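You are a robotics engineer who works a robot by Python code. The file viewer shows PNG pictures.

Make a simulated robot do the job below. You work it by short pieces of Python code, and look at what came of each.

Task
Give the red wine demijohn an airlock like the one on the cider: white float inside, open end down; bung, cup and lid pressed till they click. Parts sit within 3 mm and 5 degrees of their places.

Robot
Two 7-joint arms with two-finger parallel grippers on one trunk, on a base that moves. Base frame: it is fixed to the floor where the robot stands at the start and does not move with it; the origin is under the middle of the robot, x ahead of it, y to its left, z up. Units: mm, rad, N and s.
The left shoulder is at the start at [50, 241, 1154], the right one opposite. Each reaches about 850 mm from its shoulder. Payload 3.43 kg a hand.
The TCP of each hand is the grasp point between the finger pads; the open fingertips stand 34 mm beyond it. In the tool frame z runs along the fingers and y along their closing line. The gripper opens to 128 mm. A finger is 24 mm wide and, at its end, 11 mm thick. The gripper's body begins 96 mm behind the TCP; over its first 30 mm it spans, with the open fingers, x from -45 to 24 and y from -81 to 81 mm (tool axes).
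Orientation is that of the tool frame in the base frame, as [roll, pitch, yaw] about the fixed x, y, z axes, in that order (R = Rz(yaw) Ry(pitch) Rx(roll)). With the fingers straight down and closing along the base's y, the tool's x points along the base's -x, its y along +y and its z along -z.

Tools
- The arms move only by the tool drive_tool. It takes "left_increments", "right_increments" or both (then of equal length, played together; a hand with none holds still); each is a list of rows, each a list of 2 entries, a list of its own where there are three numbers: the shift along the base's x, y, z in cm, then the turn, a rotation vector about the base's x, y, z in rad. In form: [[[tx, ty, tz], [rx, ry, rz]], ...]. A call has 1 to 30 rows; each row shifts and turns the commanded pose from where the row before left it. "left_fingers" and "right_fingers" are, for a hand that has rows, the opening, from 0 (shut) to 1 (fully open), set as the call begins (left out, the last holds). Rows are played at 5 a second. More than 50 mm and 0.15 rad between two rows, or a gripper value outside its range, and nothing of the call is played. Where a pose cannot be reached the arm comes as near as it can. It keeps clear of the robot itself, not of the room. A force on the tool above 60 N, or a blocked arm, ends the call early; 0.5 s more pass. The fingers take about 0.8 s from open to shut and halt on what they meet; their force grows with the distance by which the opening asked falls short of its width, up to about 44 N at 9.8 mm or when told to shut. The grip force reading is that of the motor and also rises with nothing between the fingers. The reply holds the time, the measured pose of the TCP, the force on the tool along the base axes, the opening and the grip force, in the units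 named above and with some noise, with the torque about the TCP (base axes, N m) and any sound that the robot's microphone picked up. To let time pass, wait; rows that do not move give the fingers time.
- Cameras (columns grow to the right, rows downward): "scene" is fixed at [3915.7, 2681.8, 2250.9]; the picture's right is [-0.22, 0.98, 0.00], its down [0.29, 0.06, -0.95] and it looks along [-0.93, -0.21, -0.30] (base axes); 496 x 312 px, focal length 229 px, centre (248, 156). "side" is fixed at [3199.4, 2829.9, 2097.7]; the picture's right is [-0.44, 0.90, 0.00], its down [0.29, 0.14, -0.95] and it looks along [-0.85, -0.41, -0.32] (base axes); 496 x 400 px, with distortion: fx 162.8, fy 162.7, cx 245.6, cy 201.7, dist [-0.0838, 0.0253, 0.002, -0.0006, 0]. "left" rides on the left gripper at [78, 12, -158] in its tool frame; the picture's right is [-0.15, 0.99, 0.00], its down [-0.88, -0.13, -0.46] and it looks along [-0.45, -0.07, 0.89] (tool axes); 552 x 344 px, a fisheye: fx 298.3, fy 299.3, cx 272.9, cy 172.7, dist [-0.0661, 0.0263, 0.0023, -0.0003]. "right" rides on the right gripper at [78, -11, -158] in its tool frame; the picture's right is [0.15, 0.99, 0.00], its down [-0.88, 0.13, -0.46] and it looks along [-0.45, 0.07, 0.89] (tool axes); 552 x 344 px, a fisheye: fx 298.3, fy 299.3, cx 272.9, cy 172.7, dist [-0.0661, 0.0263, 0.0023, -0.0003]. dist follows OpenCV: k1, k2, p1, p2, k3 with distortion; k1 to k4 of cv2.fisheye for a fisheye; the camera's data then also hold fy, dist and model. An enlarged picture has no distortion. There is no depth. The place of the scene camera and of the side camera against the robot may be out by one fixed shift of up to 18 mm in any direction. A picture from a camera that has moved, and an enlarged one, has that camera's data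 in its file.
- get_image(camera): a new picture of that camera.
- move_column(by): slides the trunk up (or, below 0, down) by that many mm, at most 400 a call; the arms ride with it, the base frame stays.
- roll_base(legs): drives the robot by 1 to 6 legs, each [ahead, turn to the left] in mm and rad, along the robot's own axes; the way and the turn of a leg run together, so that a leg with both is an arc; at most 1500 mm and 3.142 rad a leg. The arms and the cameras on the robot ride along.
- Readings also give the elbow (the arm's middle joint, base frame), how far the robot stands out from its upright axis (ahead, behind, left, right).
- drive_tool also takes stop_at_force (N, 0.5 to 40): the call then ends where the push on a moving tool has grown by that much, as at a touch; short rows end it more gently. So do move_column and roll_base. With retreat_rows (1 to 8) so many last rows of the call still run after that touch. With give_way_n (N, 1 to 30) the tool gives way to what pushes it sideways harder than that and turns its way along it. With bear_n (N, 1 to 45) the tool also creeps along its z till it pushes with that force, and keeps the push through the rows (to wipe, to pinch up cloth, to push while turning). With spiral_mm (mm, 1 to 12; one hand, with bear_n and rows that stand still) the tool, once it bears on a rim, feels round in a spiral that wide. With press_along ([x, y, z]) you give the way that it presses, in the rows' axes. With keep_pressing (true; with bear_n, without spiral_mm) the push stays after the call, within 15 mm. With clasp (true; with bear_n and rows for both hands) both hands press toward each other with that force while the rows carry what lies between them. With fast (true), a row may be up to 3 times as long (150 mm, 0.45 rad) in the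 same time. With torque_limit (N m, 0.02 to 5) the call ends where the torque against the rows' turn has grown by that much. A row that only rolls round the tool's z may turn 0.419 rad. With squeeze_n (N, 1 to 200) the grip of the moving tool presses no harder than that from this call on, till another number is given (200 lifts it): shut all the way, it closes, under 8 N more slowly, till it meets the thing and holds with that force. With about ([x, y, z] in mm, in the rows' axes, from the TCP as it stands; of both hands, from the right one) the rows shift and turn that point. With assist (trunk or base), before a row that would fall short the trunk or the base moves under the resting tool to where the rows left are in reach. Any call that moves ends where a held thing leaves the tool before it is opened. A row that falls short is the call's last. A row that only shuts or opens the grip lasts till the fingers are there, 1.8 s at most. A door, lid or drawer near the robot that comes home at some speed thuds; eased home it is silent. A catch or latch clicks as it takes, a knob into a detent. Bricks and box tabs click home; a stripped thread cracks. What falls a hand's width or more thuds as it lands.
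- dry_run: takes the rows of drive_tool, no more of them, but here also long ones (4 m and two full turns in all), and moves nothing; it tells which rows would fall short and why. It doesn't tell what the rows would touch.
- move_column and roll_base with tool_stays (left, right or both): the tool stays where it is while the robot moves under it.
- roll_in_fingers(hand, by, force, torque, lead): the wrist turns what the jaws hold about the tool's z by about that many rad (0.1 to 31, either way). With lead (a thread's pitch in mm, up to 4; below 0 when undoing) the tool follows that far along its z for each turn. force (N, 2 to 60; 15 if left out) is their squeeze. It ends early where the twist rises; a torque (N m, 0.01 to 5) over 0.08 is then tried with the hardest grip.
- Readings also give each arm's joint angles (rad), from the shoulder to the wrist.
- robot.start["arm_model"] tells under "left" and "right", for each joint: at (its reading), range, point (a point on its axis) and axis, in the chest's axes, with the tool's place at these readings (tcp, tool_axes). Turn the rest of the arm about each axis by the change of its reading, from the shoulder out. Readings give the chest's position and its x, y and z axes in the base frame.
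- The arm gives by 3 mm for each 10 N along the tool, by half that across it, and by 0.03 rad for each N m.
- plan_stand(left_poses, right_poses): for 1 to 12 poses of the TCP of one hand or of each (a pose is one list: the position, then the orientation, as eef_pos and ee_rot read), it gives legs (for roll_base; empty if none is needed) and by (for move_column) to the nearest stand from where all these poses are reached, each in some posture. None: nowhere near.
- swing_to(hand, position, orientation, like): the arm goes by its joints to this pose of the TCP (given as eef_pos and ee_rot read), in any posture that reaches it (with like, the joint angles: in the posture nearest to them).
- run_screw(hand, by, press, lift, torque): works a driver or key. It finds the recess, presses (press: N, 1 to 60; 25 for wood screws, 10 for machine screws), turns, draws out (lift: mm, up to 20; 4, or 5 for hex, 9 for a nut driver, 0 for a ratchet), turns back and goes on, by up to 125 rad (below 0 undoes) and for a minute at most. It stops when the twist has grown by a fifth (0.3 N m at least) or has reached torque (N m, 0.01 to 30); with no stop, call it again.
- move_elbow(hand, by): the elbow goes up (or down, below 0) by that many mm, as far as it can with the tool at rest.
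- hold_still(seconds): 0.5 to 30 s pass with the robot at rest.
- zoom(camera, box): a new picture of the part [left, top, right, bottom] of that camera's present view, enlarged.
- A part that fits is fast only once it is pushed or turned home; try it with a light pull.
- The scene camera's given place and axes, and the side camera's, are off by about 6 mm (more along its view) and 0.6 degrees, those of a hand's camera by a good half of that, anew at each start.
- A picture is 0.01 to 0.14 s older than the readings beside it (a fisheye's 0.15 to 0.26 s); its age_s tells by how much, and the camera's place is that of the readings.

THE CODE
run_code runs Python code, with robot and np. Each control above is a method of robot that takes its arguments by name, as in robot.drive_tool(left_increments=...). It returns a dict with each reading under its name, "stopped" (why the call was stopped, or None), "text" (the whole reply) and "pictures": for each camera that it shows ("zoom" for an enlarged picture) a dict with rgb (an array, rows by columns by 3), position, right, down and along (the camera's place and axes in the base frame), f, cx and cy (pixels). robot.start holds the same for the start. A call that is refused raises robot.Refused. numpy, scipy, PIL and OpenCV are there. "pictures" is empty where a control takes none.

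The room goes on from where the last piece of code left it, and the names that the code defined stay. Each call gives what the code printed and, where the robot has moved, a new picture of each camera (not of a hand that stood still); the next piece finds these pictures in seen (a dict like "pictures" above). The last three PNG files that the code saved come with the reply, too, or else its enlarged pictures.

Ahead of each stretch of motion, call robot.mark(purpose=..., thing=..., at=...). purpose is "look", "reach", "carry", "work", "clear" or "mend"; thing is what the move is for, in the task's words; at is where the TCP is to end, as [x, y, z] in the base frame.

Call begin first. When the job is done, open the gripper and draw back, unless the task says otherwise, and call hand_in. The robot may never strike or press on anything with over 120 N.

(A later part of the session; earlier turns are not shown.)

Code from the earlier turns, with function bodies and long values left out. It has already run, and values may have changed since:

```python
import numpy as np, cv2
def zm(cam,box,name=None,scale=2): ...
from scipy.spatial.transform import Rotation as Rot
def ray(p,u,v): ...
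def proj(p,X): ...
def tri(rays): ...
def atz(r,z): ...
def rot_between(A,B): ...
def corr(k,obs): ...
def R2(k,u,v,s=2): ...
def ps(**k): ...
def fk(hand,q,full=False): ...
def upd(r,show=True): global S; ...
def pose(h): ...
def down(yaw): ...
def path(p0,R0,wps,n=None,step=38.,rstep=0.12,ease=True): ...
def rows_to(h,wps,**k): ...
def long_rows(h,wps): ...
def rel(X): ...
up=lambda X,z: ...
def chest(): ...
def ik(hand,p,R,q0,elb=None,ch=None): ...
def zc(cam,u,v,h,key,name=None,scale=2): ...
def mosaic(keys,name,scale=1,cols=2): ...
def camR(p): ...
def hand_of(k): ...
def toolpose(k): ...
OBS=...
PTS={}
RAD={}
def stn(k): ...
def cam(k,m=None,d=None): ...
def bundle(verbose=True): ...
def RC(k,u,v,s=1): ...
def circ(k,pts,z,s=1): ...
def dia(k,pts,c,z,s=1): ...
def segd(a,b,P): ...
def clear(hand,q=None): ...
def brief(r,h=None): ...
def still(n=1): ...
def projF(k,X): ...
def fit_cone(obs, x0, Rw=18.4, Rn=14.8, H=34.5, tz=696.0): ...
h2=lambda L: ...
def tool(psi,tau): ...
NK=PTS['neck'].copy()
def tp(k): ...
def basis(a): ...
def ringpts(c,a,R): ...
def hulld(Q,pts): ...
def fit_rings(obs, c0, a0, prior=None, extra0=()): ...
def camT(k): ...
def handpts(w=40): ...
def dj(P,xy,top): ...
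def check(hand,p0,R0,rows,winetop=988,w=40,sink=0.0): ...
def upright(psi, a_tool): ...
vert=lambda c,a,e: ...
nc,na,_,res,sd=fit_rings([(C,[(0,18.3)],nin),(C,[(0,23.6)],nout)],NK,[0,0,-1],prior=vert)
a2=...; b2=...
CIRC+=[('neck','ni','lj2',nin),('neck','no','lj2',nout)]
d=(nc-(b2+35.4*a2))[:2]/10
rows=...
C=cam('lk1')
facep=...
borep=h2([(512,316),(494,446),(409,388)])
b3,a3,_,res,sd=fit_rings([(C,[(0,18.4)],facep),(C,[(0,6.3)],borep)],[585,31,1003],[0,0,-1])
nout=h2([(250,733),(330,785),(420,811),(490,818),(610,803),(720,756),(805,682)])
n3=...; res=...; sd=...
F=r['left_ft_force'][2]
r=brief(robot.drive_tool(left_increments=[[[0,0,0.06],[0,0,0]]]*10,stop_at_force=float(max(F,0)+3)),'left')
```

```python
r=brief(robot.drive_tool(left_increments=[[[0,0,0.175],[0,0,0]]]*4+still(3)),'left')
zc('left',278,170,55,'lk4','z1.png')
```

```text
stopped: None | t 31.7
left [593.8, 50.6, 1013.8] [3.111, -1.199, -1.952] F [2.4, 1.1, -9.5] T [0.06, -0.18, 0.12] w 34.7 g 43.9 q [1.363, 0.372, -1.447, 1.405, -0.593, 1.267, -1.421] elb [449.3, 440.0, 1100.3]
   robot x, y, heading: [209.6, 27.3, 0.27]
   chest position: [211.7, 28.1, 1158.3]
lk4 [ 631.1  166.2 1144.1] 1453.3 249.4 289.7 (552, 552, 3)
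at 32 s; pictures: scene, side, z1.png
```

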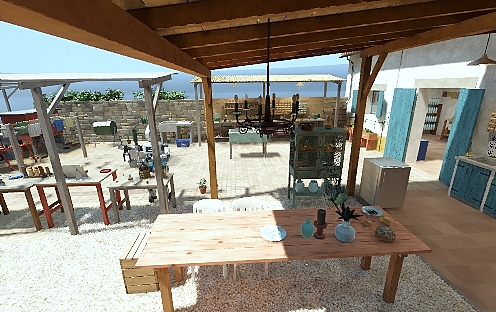

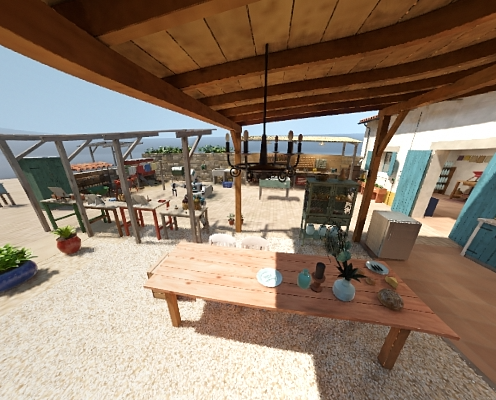

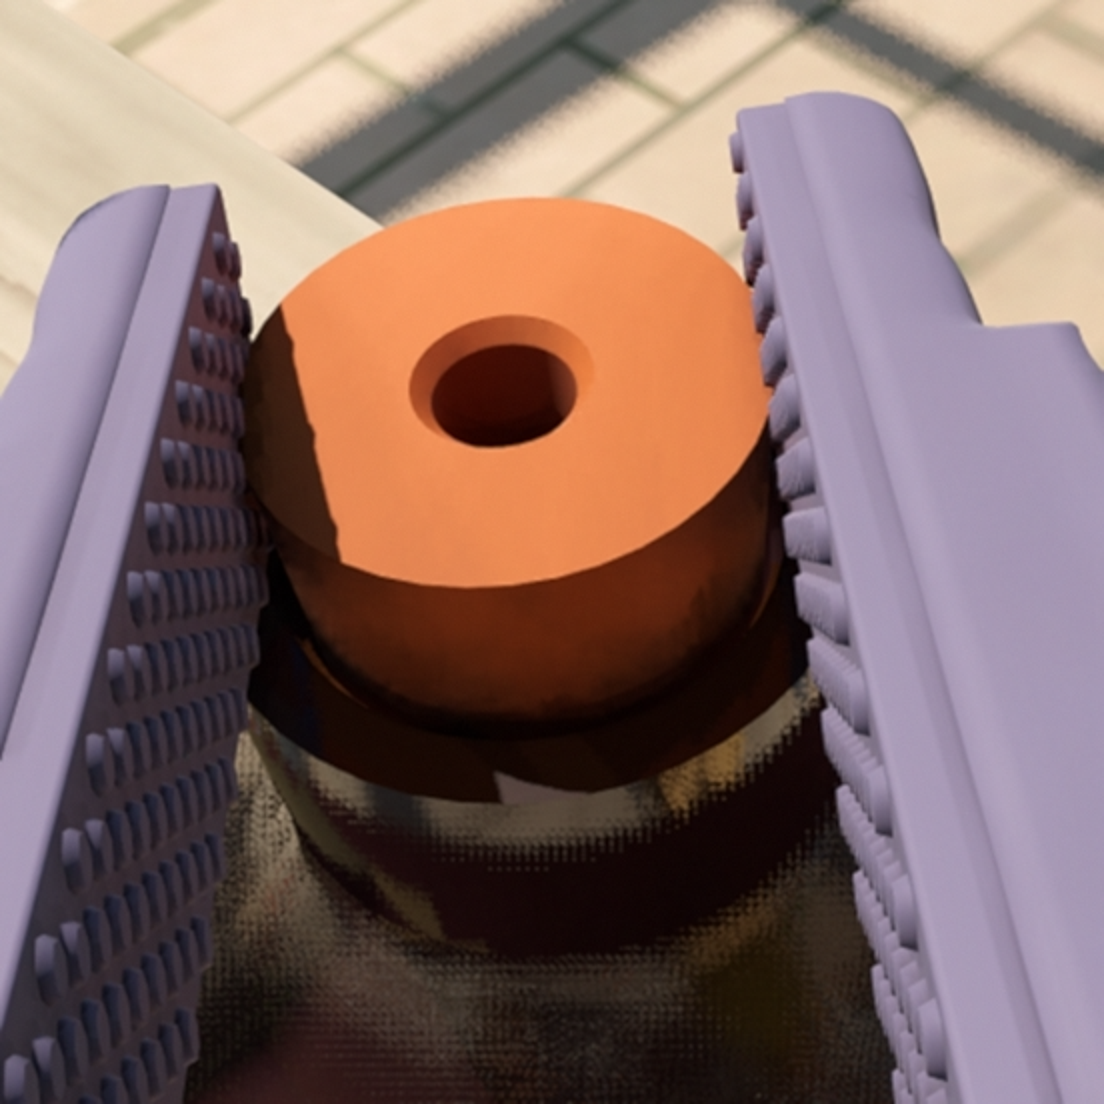

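```python
p0,R0=pose('left'); back=p0-R0.apply([0,0,165])
robot.mark(purpose='clear',thing='orange bung',at=list(map(float,back)))
r=brief(robot.drive_tool(left_increments=still(3)+path(p0,R0,[(back,R0)]),left_fingers=0.7),'left'); print(clear('left'))
CUP=np.array([718.4,-168.4,792.5]); psi=-0.226
robot.mark(purpose='reach',thing='cup',at=[718,-168,791])
r=brief(robot.drive_tool(right_increments=rows_to('right',[(up(CUP,920),down(psi)),(up(CUP,852),down(psi))])+still(1),right_fingers=0.55),'right')
def look(h,X,half,key,name=None):
    u,v=proj(robot.get_image(camera=h)['pictures'][h],X)[0]
    return zc(h,float(np.clip(u,half,552-half)),float(np.clip(v,half,344-half)),half,key,name)
look('right',CUP-[0,0,25],42,'rm1','z1.png')
look('left',NK+[0,0,10],25,'lm1','z2.png')
```

```text
stopped: None | t 36.3
left [656.8, 191.1, 1075.1] [3.095, -1.205, -1.945] F [-1.0, 0.7, 0.7] T [0.02, 0.0, 0.01] w 89.8 g 0.0 q [1.482, 0.379, -1.358, 0.911, -0.532, 1.772, -1.532] elb [452.2, 446.2, 1137.5]
   robot x, y, heading: [209.6, 27.3, 0.27]
   chest position: [210.5, 28.6, 1157.2]
{'cider': [170, 174, 194], 'wine': [424, 390, 172]}
stopped: None | t 38.4
right [717.6, -169.1, 850.8] [-3.138, 0.002, 2.915] F [0.6, 0.5, 0.4] T [0.01, -0.02, -0.04] w 70.6 g 0.0 q [1.646, 1.091, -1.897, 1.841, -1.609, 1.314, -1.894] elb [551.6, -402.4, 1166.6]
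   robot x, y, heading: [209.6, 27.3, 0.27]
   chest position: [212.2, 29.9, 1159.6]
rm1 [ 639.5 -161.9 1009.8] 1874.9 269.0 581.6 (552, 552, 3)
lm1 [ 696.7  306.7 1203.9] 2059.2 284.7 747.8 (552, 552, 3)
at 38 s; pictures: scene, right, left, side, z1.png, z2.png
```

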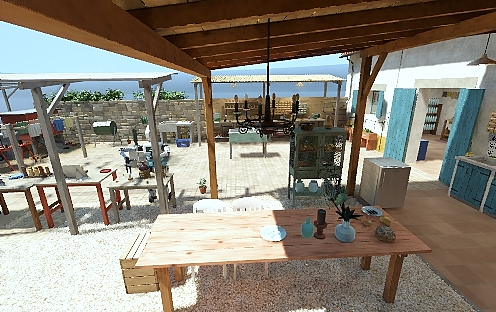

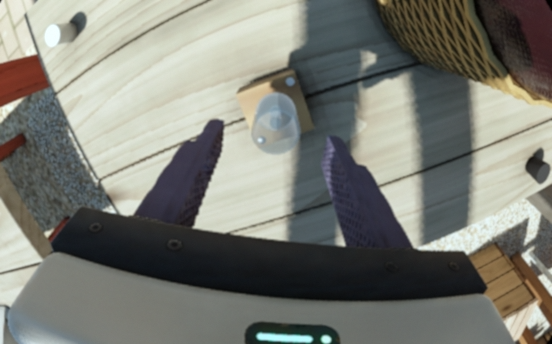

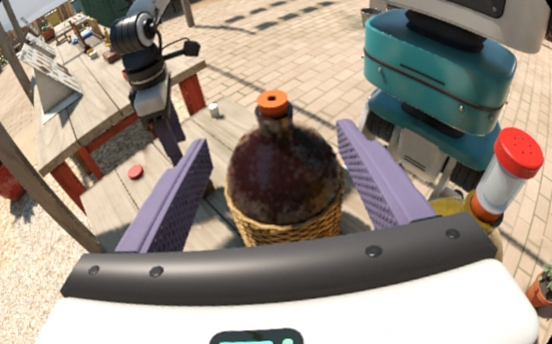

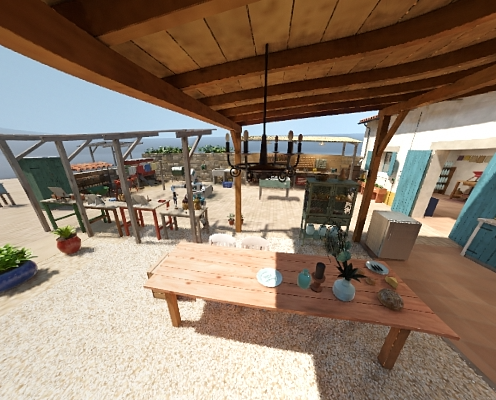

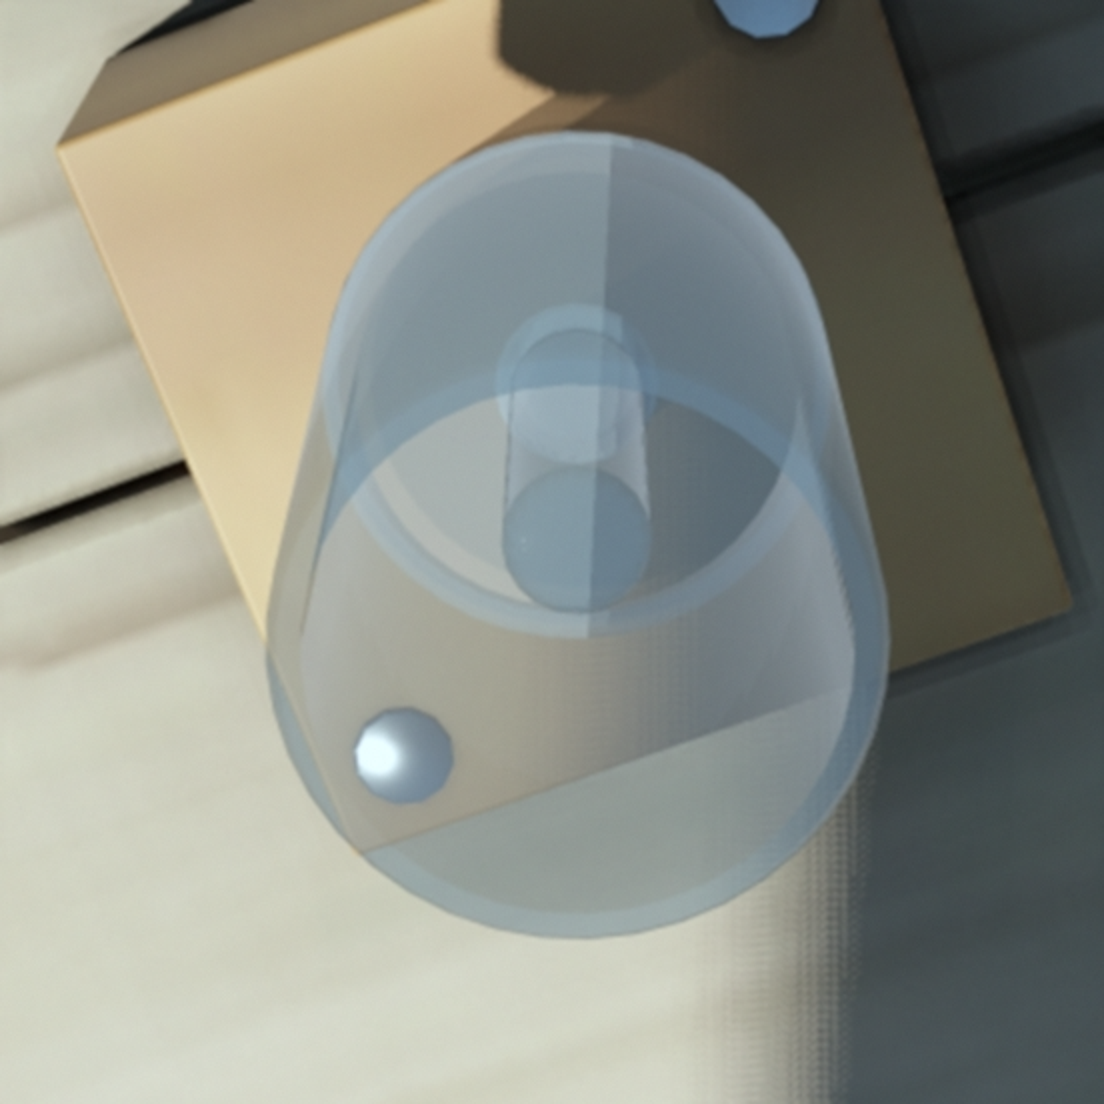

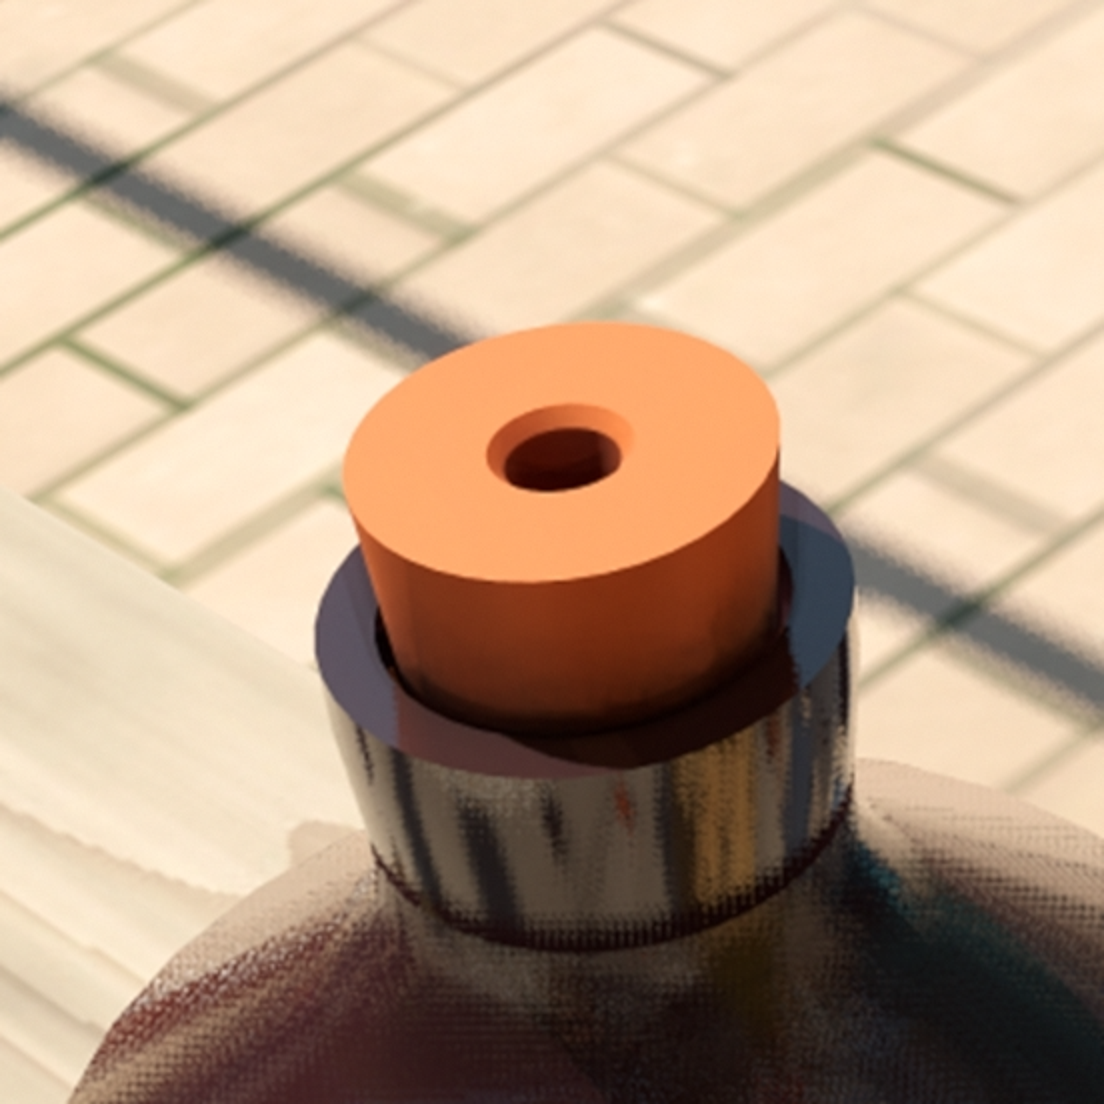

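```python
zc('left',500,172,50,'lm2','z1.png')
OBS+=[('sB','rm1',202.5,377.5)]
CIRC+=[('cup','ct','rm1',h2([(267,660),(300,785),(400,885),(580,940),(750,892),(860,770),(890,640),(578,357)])),
('cup','ct','rc1',h2([(359,662),(548,850),(739,660),(548,475)])),('cup','ct','la3',h2([(772,750),(830,799),(800,726)])),('cup','ct','lc3',[(353,275),(368,257),(395,319)]),
('cupb','cb','rm1',h2([(578,130),(440,172),(350,275),(720,172),(805,275),(588,638),(450,603)])),('cupb','cb','rc1',h2([(545,370),(372,545),(545,718),(716,545)])),('cupb','cb','la3',h2([(900,677),(927,722)])),('cupb','cb','lc3',[(479,310),(468,330)])]
PTS['cup']=CUP.copy(); PTS['cupb']=up(CUP,730); RAD['ct']=RAD['cb']=19
bundle()
C=cam('rm1'); print('cup in tool',C['Rt'].T@(PTS['cup']-C['t']),C['Rt'].T@(PTS['cupb']-C['t']))
print('inner',circ('rm1',h2([(302,650),(580,914),(854,660),(580,384)]),PTS['cup'][2]))
C=cam('lm1')
facep=h2([(343,475),(380,400),(470,345),(590,321),(700,338),(765,385),(780,430),(740,505),(640,563),(530,583),(420,565),(360,520)])
b4,a4,_,res,sd=fit_rings([(C,[(0,18.4)],facep)],[585,31,1003],[0,0,-1]); print('bung',b4,a4,res,sd)
nout=h2([(355,548),(315,635),(345,712),(440,763),(550,778),(690,756),(810,676),(855,580),(830,515),(783,480)])
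n4,na,_,res,sd=fit_rings([(C,[(0,23.6)],nout)],NK,[0,0,-1]); print('neck',n4,na,res,sd)
```

```text
lm2 [ 696.7  306.7 1203.9] 710.9 -493.1 278.5 (552, 552, 3)
bung la4 [-0.91 -0.93]; bung lc2 [-0.01  0.6 ]; bung rc5 [ 0.08 -0.04]; lid rc3 [0.05 0.21]; lid la3 [ 0.38 -0.63]; lid lc3 [-0.16 -0.25]; float rc4 [-0.37 -0.08]; float rb1 [-0.13  0.19]; float r1 [0.29 0.75]; float la3 [ 1.37 -0.56]; sA rc1 [-0.44 -0.04]; sA r1 [0.95 0.96]; sA la3 [ 0.23 -0.58]; sA lc3 [0.34 0.11]; sB rc1 [0.76 0.19]; sB la3 [0.83 0.1 ]; sB lc3 [ 0.   -0.73]; g1 la3 [ 0.32 -0.62]; g1 r1 [-0.3  -0.34]; g1 rb1 [0.18 0.32]; g2 la3 [ 0.69 -0.21]; g2 rc3 [-0.24  0.18]; g2 lc3 [ 0.38 -0.29]; g3 la3 [-0.17 -0.32]; g3 r1 [0.17 0.36]; g4 la3 [-0.16 -0.32]; g4 r1 [0.16 0.35]; sB rm1 [-0.56  0.01]; neck ni la2 0.07; neck no la2 0.1; neck ni rc6 0.07; neck no rc6 0.14; neck ni lc3 0.1; neck no lc3 0.2; bung bt ld1 0.12; bung bt lc2 0.09; neck ni lj2 0.12; neck no lj2 0.09; cup ct rm1 0.32; cup ct rc1 0.35; cup ct la3 0.64; cup ct lc3 0.25; cupb cb rm1 0.26; cupb cb rc1 0.24; cupb cb la3 1.1; cupb cb lc3 0.18; lf1 [-1.3  -0.04]; lf1 [-0.07  0.08]; lf2 [ 2.96 -1.86]; rf1 [1.86 1.02]; rf1 [ 1.78 -2.78]; rf2 [-0.58 -0.37]; rf2 [-1.87  2.35]; ldf1 [0.13 0.53]; ldf1 [0.7  1.41]; ldf2 [ 0.11 -0.33]; 
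cost 79.4869368537146 231 g [ 33.71  11.67   1.   698.33]
left [-2.28 -0.47 -0.71] [-0.18  1.32  0.49]
right [-2.71  0.44 -2.75] [ 7.19  2.64 -2.56]
{'bung': [677.6, 349.7, 732.7], 'cup': [717.3, -168.4, 795.9], 'cupb': [717.1, -168.8, 733.9], 'float': [588.4, -416.5, 733.4], 'g1': [673.5, -412.0, 698.3], 'g2': [831.3, -337.9, 698.3], 'g3': [511.8, -308.7, 698.3], 'g4': [439.3, -156.9, 698.3], 'lid': [860.0, -319.5, 712.0], 'neck': [586.5, 34.4, 989.3], 'sA': [688.6, -153.1, 733.0], 'sB': [745.7, -184.5, 732.8]} {'bt': np.float64(36.74), 'cb': np.float64(38.61), 'ct': np.float64(37.0), 'ni': np.float64(36.49), 'no': np.float64(47.04)}
left [ 392.5  151.4 1328.5] [-0.55 -0.25 -0.89] [ 0.98  1.06 -0.54]
left [ 548.4  280.4 1328.1] [ 0.1  -0.46  0.16] [-1.1  -0.75  0.45]
left [ 635.9  169.4 1183.4] [ 0.52  0.14 -0.03] [ 0.01 -0.16  0.06]
left [637.2 279.7 972.2] [0.18 0.85 0.27] [ 0.44 -0.09  0.  ]
right [ 222.4 -231.5 1312.8] [0.29 0.3  0.2 ] [ 0.79 -1.18  0.77]
right [ 346.1 -296.8 1207. ] [ 0.1  -0.08  0.07] [-0.2  -0.28 -0.03]
right [ 624.4 -166.  1207.6] [-0.17  0.07  0.24] [-0.39  1.13 -0.05]
right [ 639.5 -161.9 1009.8] [-0.46 -0.57 -0.  ] [-0.66  1.04 -0.11]
cup in tool [-0.03  1.31 55.89] [ -0.08   1.19 117.92]
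inner (array([ 716.84, -168.43]), 33.56, 0.05)
bung [ 584.87   33.31 1004.48] [-0.01 -0.01 -1.  ] [ 0.37  0.02 -0.1   0.1  -0.13 -0.18  0.44 -0.42 -0.1   0.36  0.2  -0.59] [0.54 1.29 0.93 0.01 0.01]
neck [584.66  32.96 988.19] [-0.01 -0.   -1.  ] [-0.12  0.07  0.43 -0.93 -0.16  1.61 -1.21  0.13  0.66 -0.52] [0.49 1.17 0.88 0.01 0.01]
at 38 s; pictures: z1.png
```

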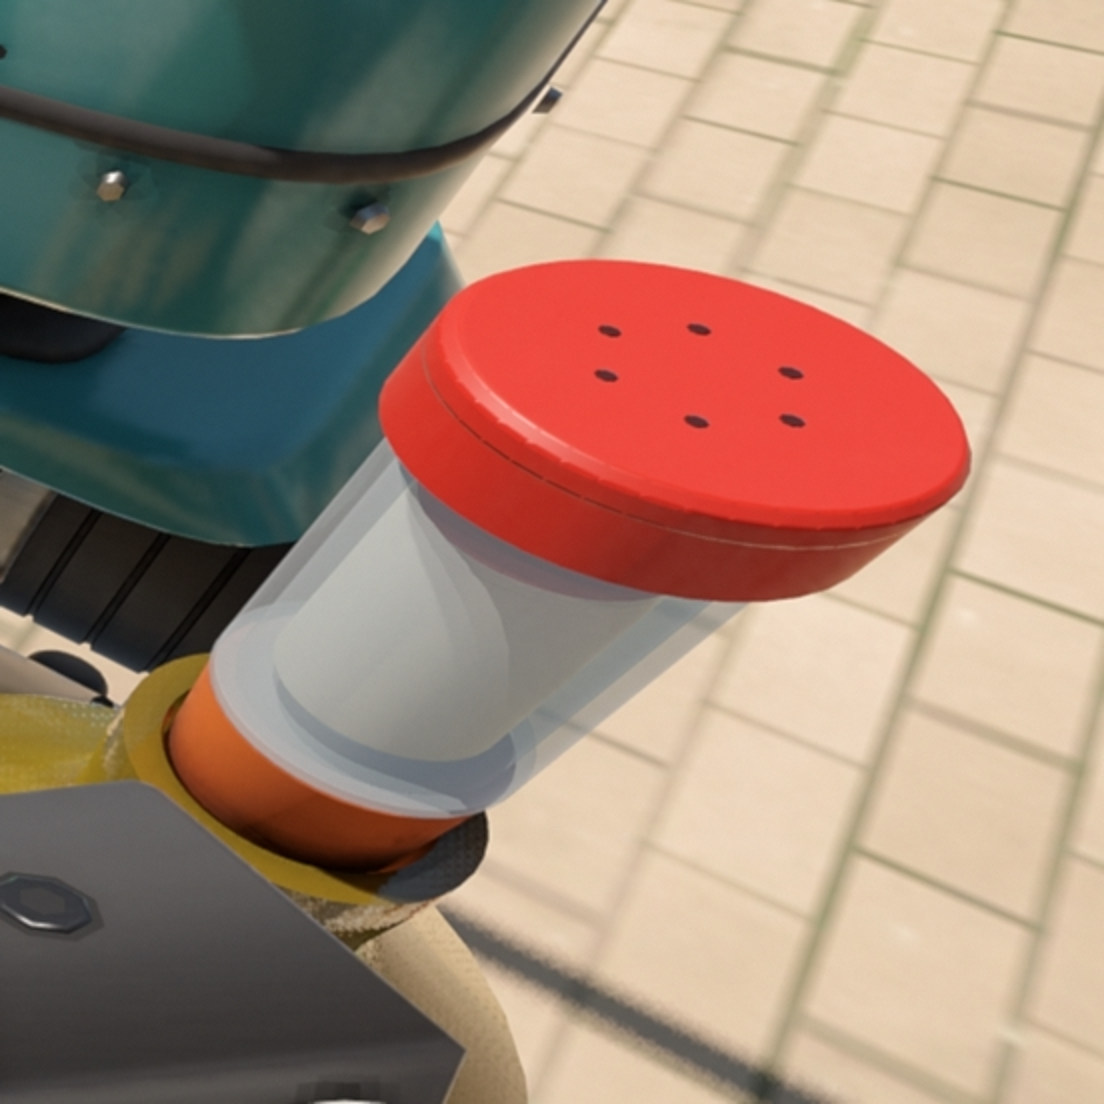

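```python
C=cam('rm1'); d=PTS['cup']-C['t']; R0=Rot.from_matrix(C['Rt'])
r=brief(robot.drive_tool(right_increments=path(np.zeros(3),R0,[([d[0],d[1],d[2]*.6],down(psi)),(d,down(psi))],n=5)+still(2)),'right')
zc('right',275,150,52,'rn1','z1.png')
C=camT('rn1'); print(2*proj(C,ringpts(np.array([0,0,0.]),[0,0,1],18.6)[::60]),2*proj(C,[[0,0,0],[0,0,62]]))
```

```text
stopped: None | t 39.8
right [718.5, -168.0, 796.4] [3.136, 0.001, 2.914] F [0.1, 0.4, 1.1] T [0.01, 0.01, -0.01] w 70.6 g 0.1 q [1.531, 1.049, -1.941, 1.775, -1.679, 1.173, -1.89] elb [555.9, -392.4, 1148.7]
   robot x, y, heading: [209.6, 27.3, 0.27]
   chest position: [209.8, 28.3, 1162.0]
rn1 [ 639.7 -162.9  953.3] 1524.4 264.4 397.7 (552, 552, 3)
[[497.33 980.85]
 [225.53 664.33]
 [593.69 408.95]
 [856.89 751.84]] [[543.24 708.37]
 [545.28 360.51]]
at 40 s; pictures: scene, right, side, z1.png
```

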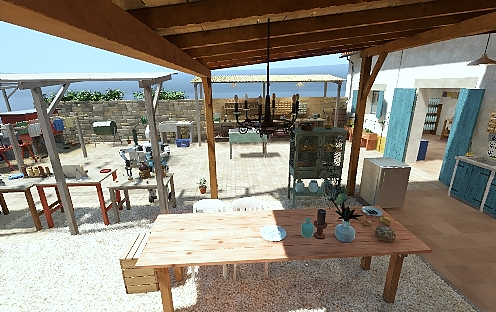

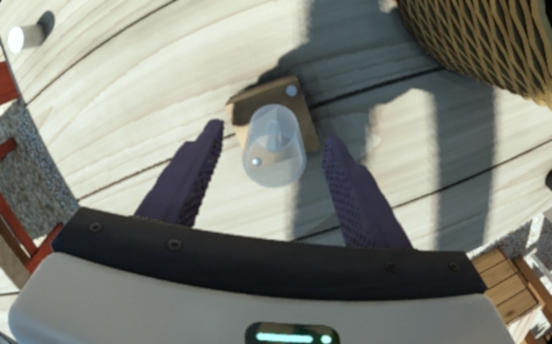

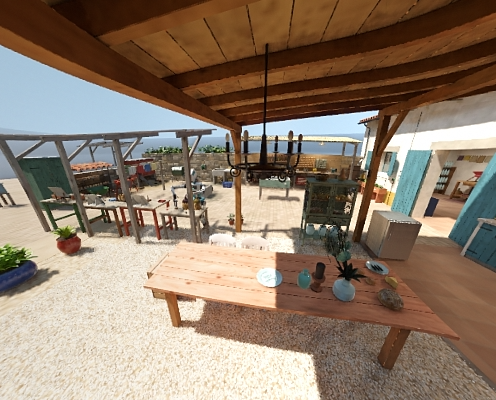

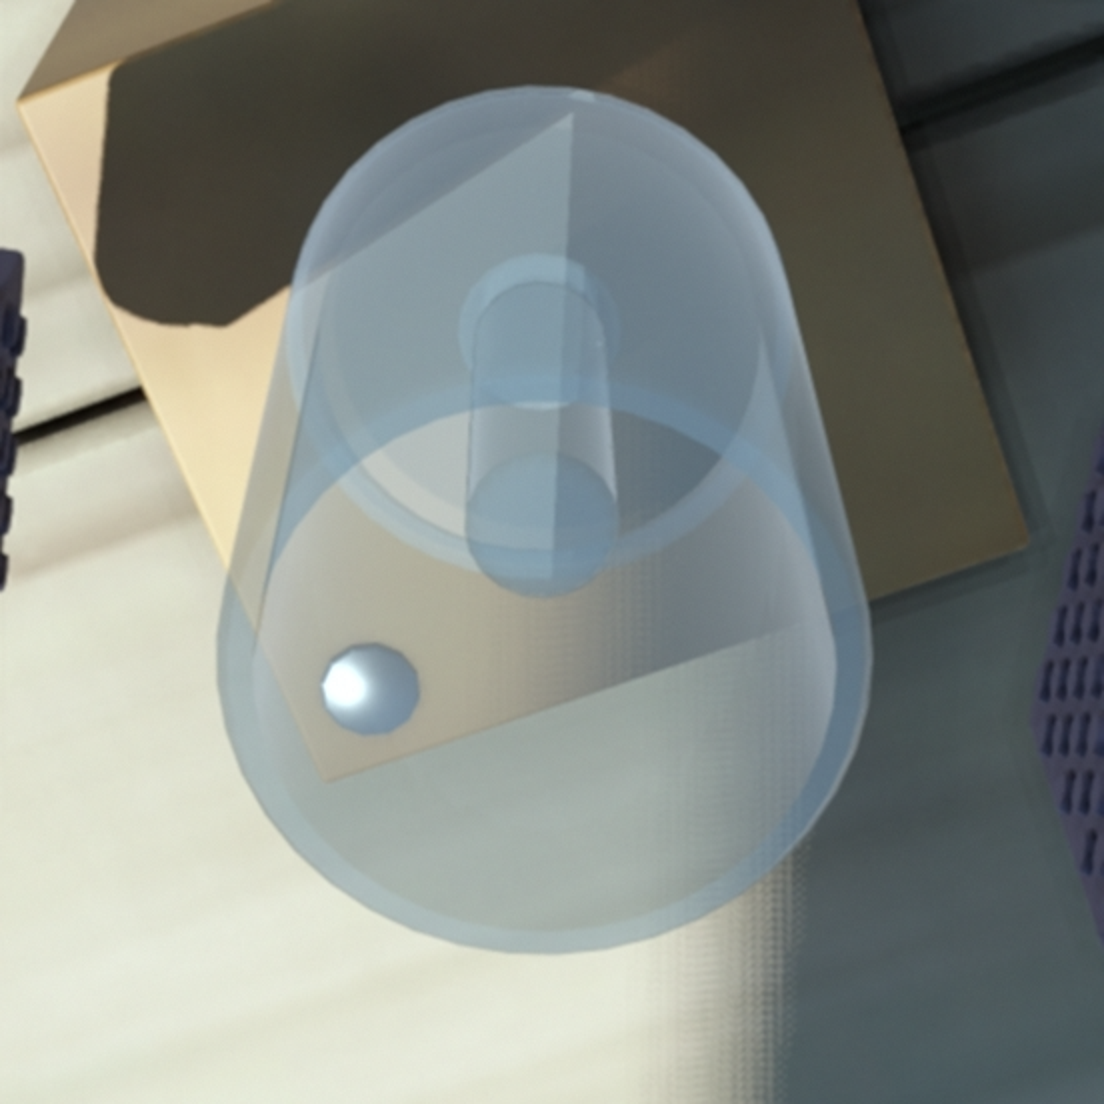

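```python
r=brief(robot.drive_tool(right_increments=still(1),right_fingers=0.0,squeeze_n=28),'right')
r=brief(robot.hold_still(seconds=0.5),'right')
zc('right',275,150,52,'rn2','z1.png')
Ri=down(psi); CH=np.array([585.3,33.3,1003.5+33+62+18])
p0,R0=pose('right')
rows=path(p0,R0,[(p0+[0,0,50],R0),(p0+[-2,3,130],R0),([690,-130,1050],Ri),([625,-25,1128],Ri),(CH,Ri)],step=36)
print(len(rows),robot.dry_run(right_increments=rows)['text']); check('right',p0,R0,rows,winetop=1004)
```

```text
stopped: None | t 41.7
right [719.0, -168.0, 796.3] [3.136, 0.001, 2.914] F [0.2, -0.3, 0.2] T [0.01, 0.0, 0.0] w 36.3 g 25.5 q [1.531, 1.047, -1.941, 1.773, -1.679, 1.173, -1.892] elb [555.9, -392.4, 1148.7]
   robot x, y, heading: [209.6, 27.3, 0.27]
   chest position: [209.8, 28.3, 1162.0]
stopped: None | t 42.2
right [719.0, -168.0, 796.3] [3.136, 0.001, 2.914] F [-1.4, 0.6, 0.7] T [0.02, 0.02, -0.01] w 36.3 g 25.5 q [1.531, 1.047, -1.941, 1.773, -1.679, 1.173, -1.892] elb [555.9, -392.4, 1148.7]
   robot x, y, heading: [209.6, 27.3, 0.27]
   chest position: [209.8, 28.3, 1162.0]
rn2 [ 641.2 -163.6  952.1] 1524.4 264.4 397.7 (552, 552, 3)
16 every row is in reach
0 [ 719. -168.  811.] q [ 1.56  1.06 -1.93  1.79 -1.66  1.21 -1.9 ] e 0.0 elbow [ 554. -398. 1154.] hand 331.0 83.0 arm 397.0 165.0
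1 [ 719. -168.  840.] q [ 1.62  1.08 -1.91  1.82 -1.62  1.27 -1.9 ] e 0.0 elbow [ 550. -402. 1163.] hand 339.0 94.0 arm 407.0 179.0
2 [ 719. -168.  873.] q [ 1.68  1.1  -1.87  1.85 -1.58  1.35 -1.9 ] e 0.0 elbow [ 545. -407. 1173.] hand 349.0 111.0 arm 420.0 191.0
3 [ 718. -166.  907.] q [ 1.74  1.11 -1.84  1.86 -1.53  1.43 -1.9 ] e 0.0 elbow [ 543. -409. 1183.] hand 357.0 115.0 arm 429.0 206.0
4 [ 716. -164.  940.] q [ 1.8   1.11 -1.81  1.87 -1.48  1.5  -1.9 ] e 0.0 elbow [ 541. -409. 1193.] hand 365.0 119.0 arm 429.0 223.0
5 [ 711. -158.  974.] q [ 1.86  1.1  -1.78  1.88 -1.43  1.58 -1.88] e 0.0 elbow [ 542. -407. 1204.] hand 372.0 121.0 arm 429.0 240.0
6 [ 704. -148. 1008.] q [ 1.92  1.07 -1.74  1.88 -1.37  1.65 -1.84] e 0.0 elbow [ 544. -402. 1216.] hand 371.0 126.0 arm 429.0 257.0
7 [ 695. -136. 1037.] q [ 1.97  1.04 -1.71  1.88 -1.31  1.71 -1.8 ] e 0.0 elbow [ 547. -395. 1228.] hand 365.0 132.0 arm 429.0 272.0
8 [ 685. -123. 1062.] q [ 2.01  1.   -1.68  1.88 -1.26  1.75 -1.75] e 0.0 elbow [ 552. -386. 1239.] hand 357.0 132.0 arm 429.0 284.0
9 [ 672. -102. 1086.] q [ 2.06  0.93 -1.65  1.87 -1.2   1.78 -1.68] e 0.0 elbow [ 558. -371. 1254.] hand 341.0 116.0 arm 423.0 296.0
10 [ 656.  -76. 1108.] q [ 2.09  0.86 -1.63  1.86 -1.14  1.79 -1.6 ] e 0.0 elbow [ 565. -353. 1270.] hand 321.0 103.0 arm 410.0 305.0
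11 [ 640.  -48. 1123.] q [ 2.12  0.77 -1.61  1.85 -1.09  1.79 -1.52] e 0.0 elbow [ 571. -331. 1285.] hand 299.0 96.0 arm 394.0 307.0
12 [ 623.  -22. 1128.] q [ 2.13  0.7  -1.6   1.85 -1.06  1.77 -1.44] e 0.0 elbow [ 576. -311. 1295.] hand 275.0 91.0 arm 374.0 305.0
13 [ 605.    5. 1125.] q [ 2.14  0.62 -1.59  1.86 -1.04  1.73 -1.37] e 0.0 elbow [ 581. -289. 1303.] hand 244.0 87.0 arm 350.0 302.0
14 [ 591.   25. 1120.] q [ 2.13  0.56 -1.59  1.87 -1.03  1.7  -1.31] e 0.0 elbow [ 585. -272. 1308.] hand 220.0 82.0 arm 330.0 295.0
15 [ 585.   33. 1116.] q [ 2.13  0.54 -1.59  1.87 -1.03  1.68 -1.28] e 0.0 elbow [ 586. -264. 1309.] hand 210.0 78.0 arm 321.0 291.0
at 42 s; pictures: scene, right, side, z1.png
```

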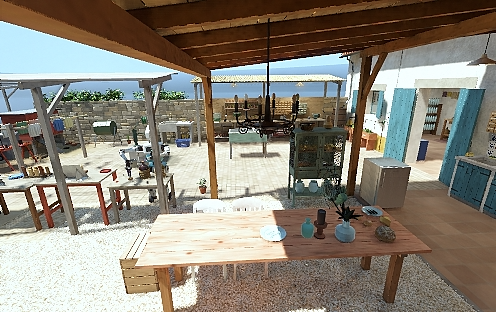

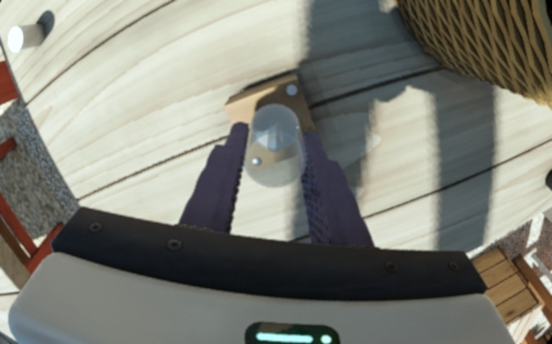

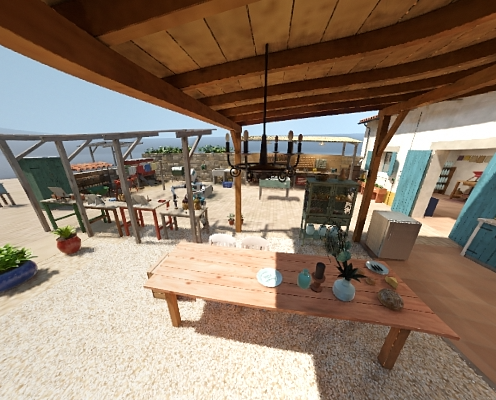

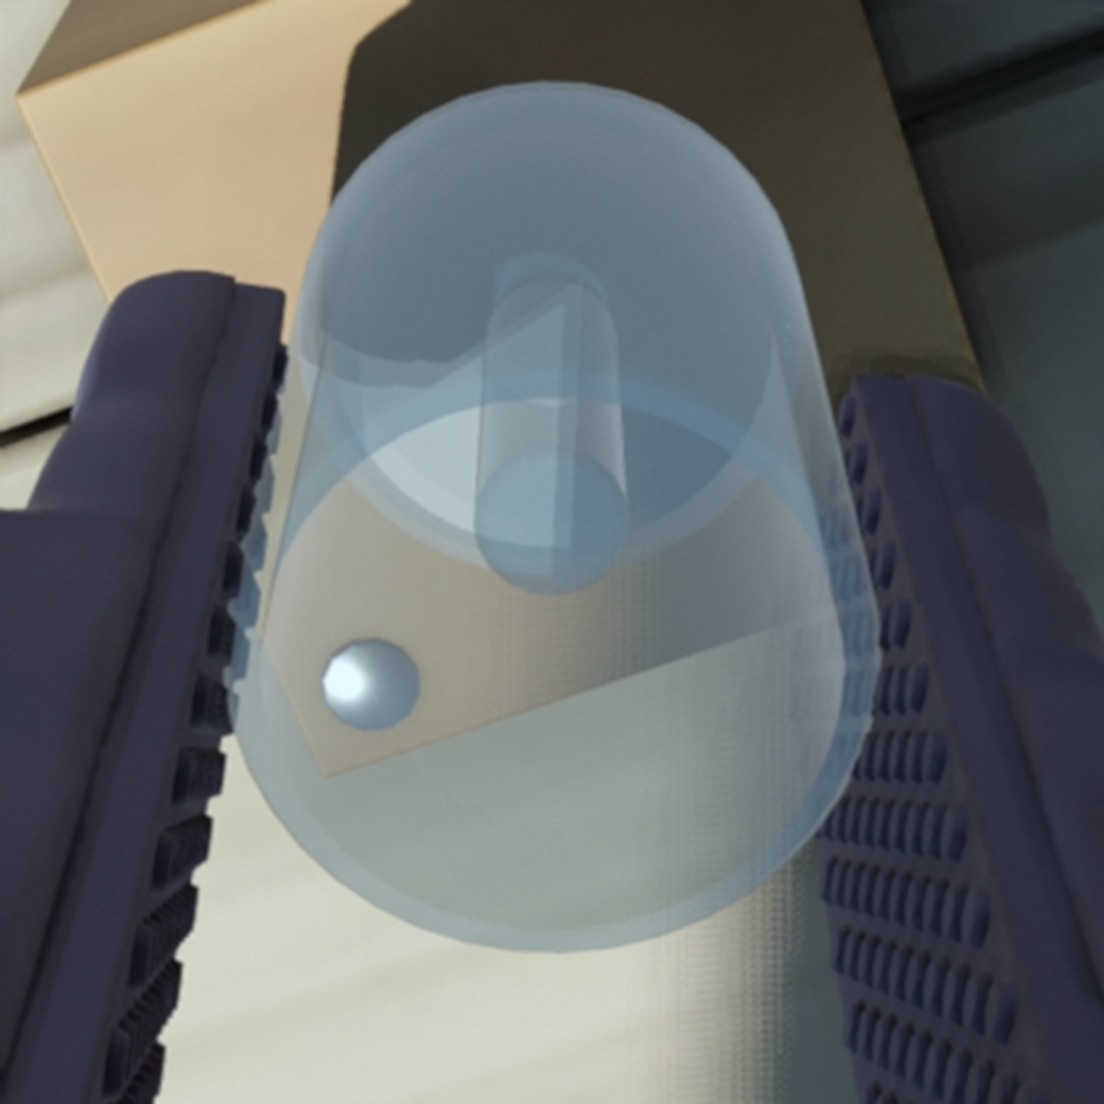

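```python
p0,R0=pose('right')
rows=[[[0,0,z],[0,0,0]] for z in(0.5,1.2,1.8,2.5)]
p1=p0+[0,0,60]
rest=path(p1,R0,[(p0+[-2,3,130],R0),([690,-130,1050],Ri),([625,-25,1128],Ri),(CH,Ri)],step=36)
a_=np.array(rest[0][0])+np.array(rest[1][0]); 
rest=[[list(map(float,a_)),list(map(float,np.array(rest[0][1])+np.array(rest[1][1])))]]+rest[2:] if np.linalg.norm(a_)<4.6 else rest
robot.mark(purpose='carry',thing='cup',at=list(map(float,CH)))
r=brief(robot.drive_tool(right_increments=rows+rest+still(2)),'right')
look('right',[585,33,1035],48,'ro1','z1.png')
look('left',[585,33,1035],42,'lo1','z2.png')
```

```text
stopped: None | t 46.2
right [584.2, 32.4, 1114.2] [-3.137, 0.002, 2.915] F [0.0, -0.9, 0.2] T [-0.01, -0.02, -0.01] w 36.3 g 25.6 q [2.161, 0.536, -1.611, 1.871, -1.009, 1.672, -1.288] elb [584.3, -263.8, 1312.0]
   robot x, y, heading: [209.6, 27.3, 0.27]
   chest position: [210.4, 27.7, 1157.0]
ro1 [ 505.7   39.  1272.5] 1630.8 262.8 536.2 (552, 552, 3)
lo1 [ 696.7  306.4 1203.8] 1694.5 303.1 852.1 (552, 552, 3)
at 46 s; pictures: scene, right, side, z1.png, z2.png
```

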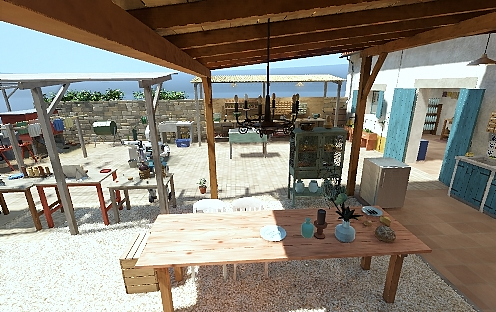

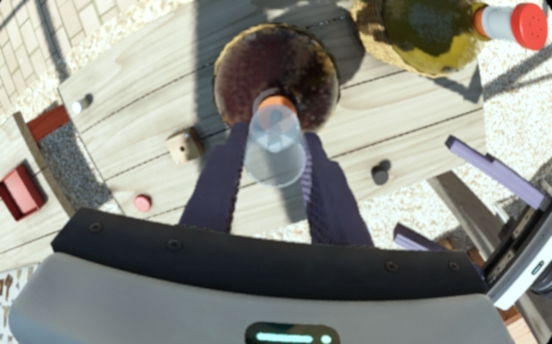

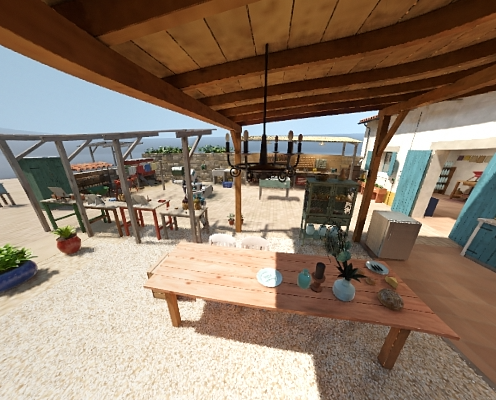

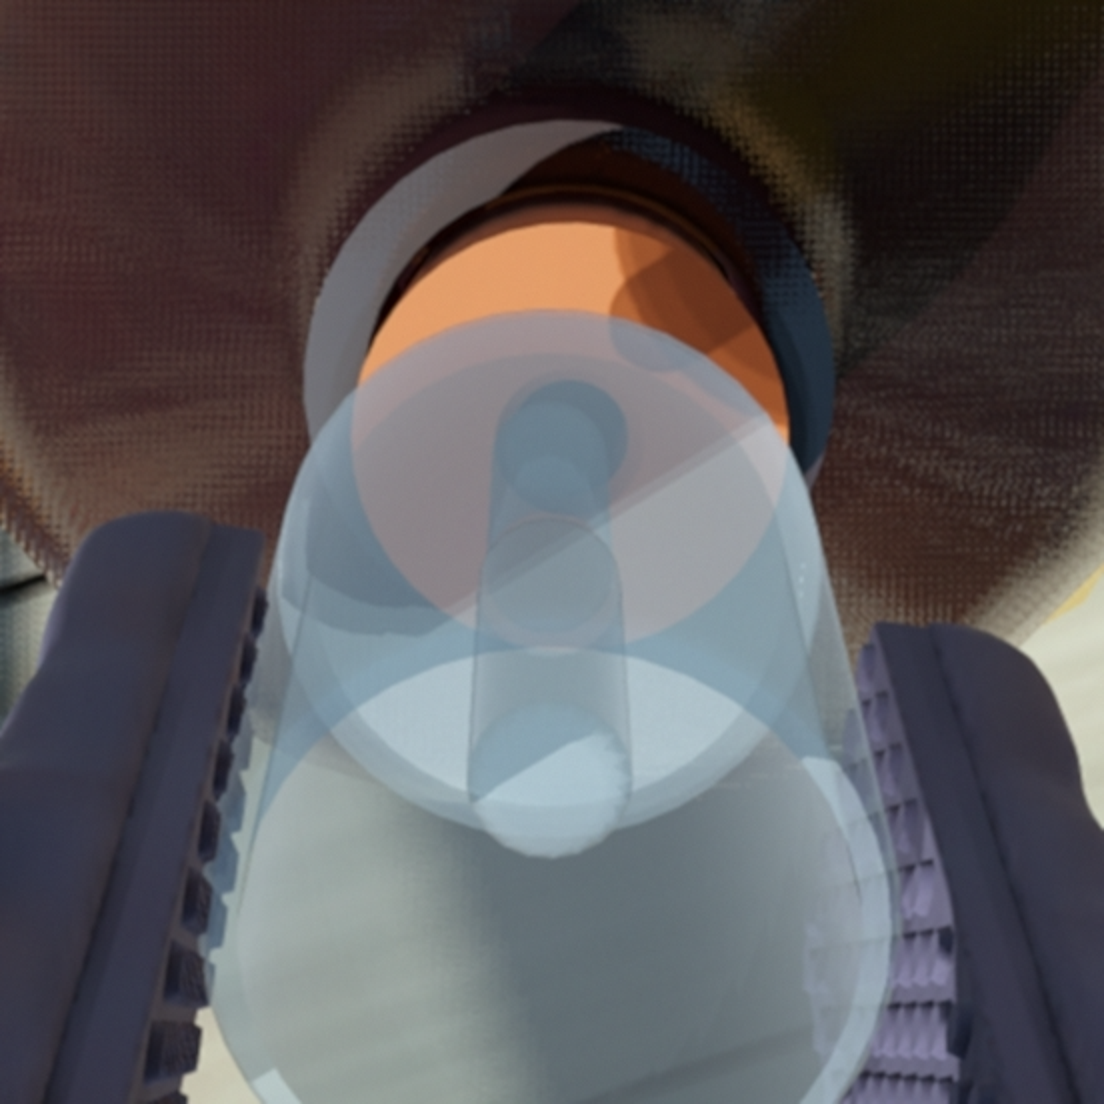

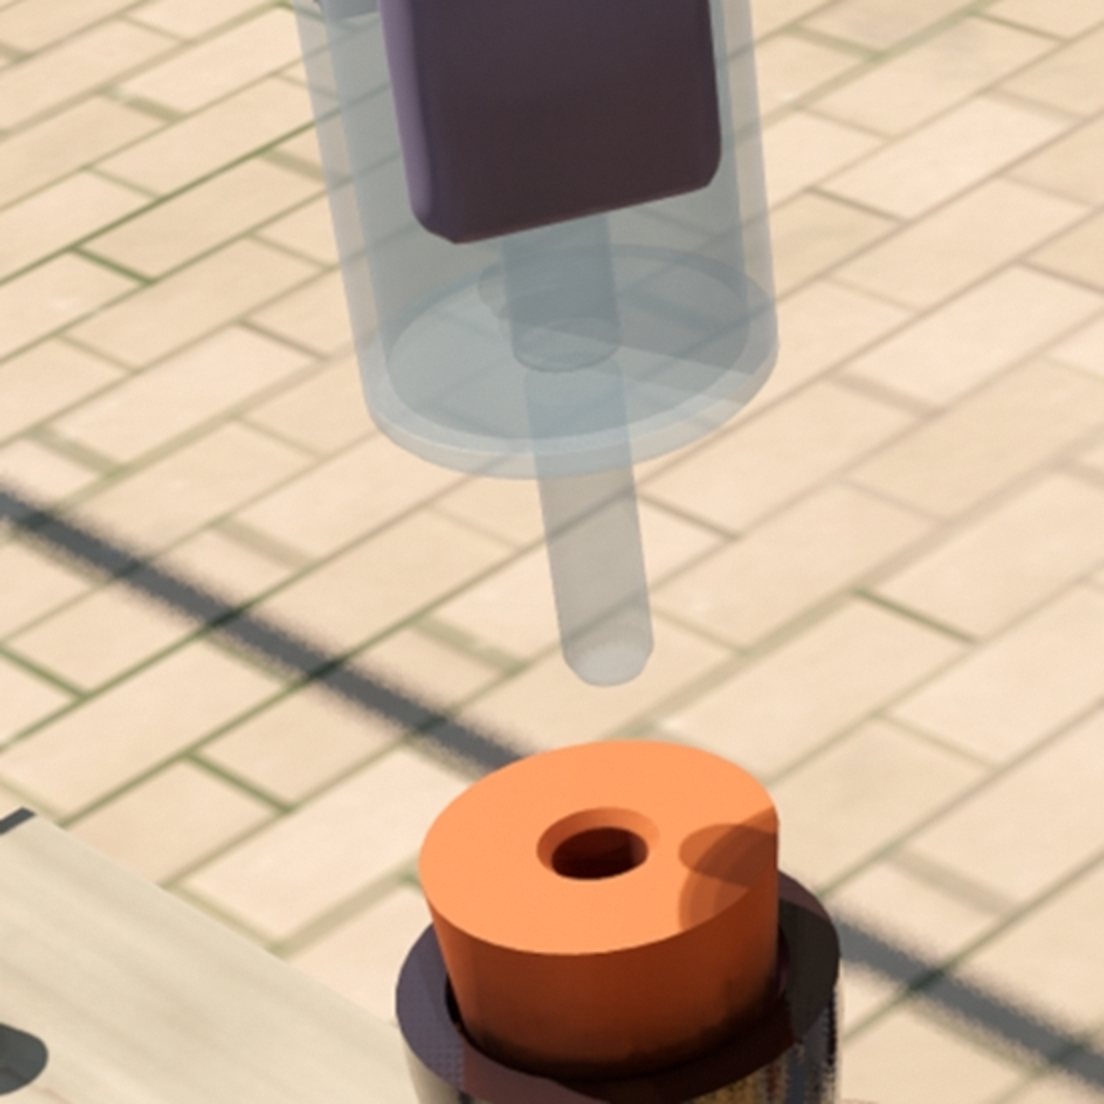

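```python
bore,e1=tri([RC('lo1',598,843,2),RC('ro1',571,439,2)])
tip,e2=tri([RC('lo1',607.5,655,2),RC('ro1',551,452,2)])
base_,e3=tri([RC('lo1',572,365,2),RC('ro1',552,575,2)])
tube,e4=tri([RC('lo1',560,215,2),RC('ro1',551,780,2)])
print(bore,e1,tip,e2,base_,e3); print('tip-bore',tip-bore,'base-tip',base_-tip)
# lateral offsets seen by each camera alone, for an upright stem
for k,b,t in(('lo1',(598,843),(607.5,655)),('ro1',(571,439),(551,452))):
    o,db=RC(k,*b,2); o,dt=RC(k,*t,2); n=np.cross(db,[0,0,1]); n/=np.linalg.norm(n)
    print(k,n,(dt@n)*np.linalg.norm(tip-o))
C=cam('ro1'); print('tip in tool',C['Rt'].T@(tip-C['t']),'base',C['Rt'].T@(base_-C['t']),C['Rt'][:,2])
```

```text
[ 585.44   33.45 1004.82] [0.4, 0.4] [ 580.99   32.14 1023.94] [0.3, 0.3] [ 581.     32.44 1053.93] [0.5, 0.5]
tip-bore [-4.45 -1.31 19.12] base-tip [ 0.01  0.3  29.99]
lo1 [-0.92  0.38  0.  ] 3.5096543753101552
ro1 [-0.07 -1.    0.  ] 1.5770843073986158
tip in tool [ 3.31  0.2  90.76] base [ 3.34  0.33 60.77] [-0.   -0.01 -1.  ]
at 46 s; pictures: none, as the robot has not moved
```

```python
d=(bore-tip)/10
r=brief(robot.drive_tool(right_increments=[[[d[0]*.5,d[1]*.5,-0.5],[0,0,0]],[[d[0]*.5,d[1]*.5,-0.6],[0,0,0]],[[0,0,-0.3],[0,0,0]]]+still(2)),'right')
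look('right',[585,33,1010],25,'rp1','z1.png')
look('left',[585,33,1015],25,'lp1','z2.png')
```

```text
stopped: None | t 47.2
right [588.8, 34.3, 1100.7] [-3.135, 0.002, 2.915] F [0.2, -0.2, 0.5] T [-0.02, 0.02, 0.0] w 36.3 g 26.0 q [2.133, 0.532, -1.627, 1.878, -1.04, 1.649, -1.29] elb [589.2, -262.6, 1304.2]
   robot x, y, heading: [209.6, 27.3, 0.27]
   chest position: [210.4, 27.8, 1157.0]
rp1 [ 510.8   41.5 1258.7] 2059.2 286.6 660.8 (552, 552, 3)
lp1 [ 696.7  306.7 1203.8] 2059.2 291.2 849.8 (552, 552, 3)
at 47 s; pictures: scene, right, side, z1.png, z2.png
```

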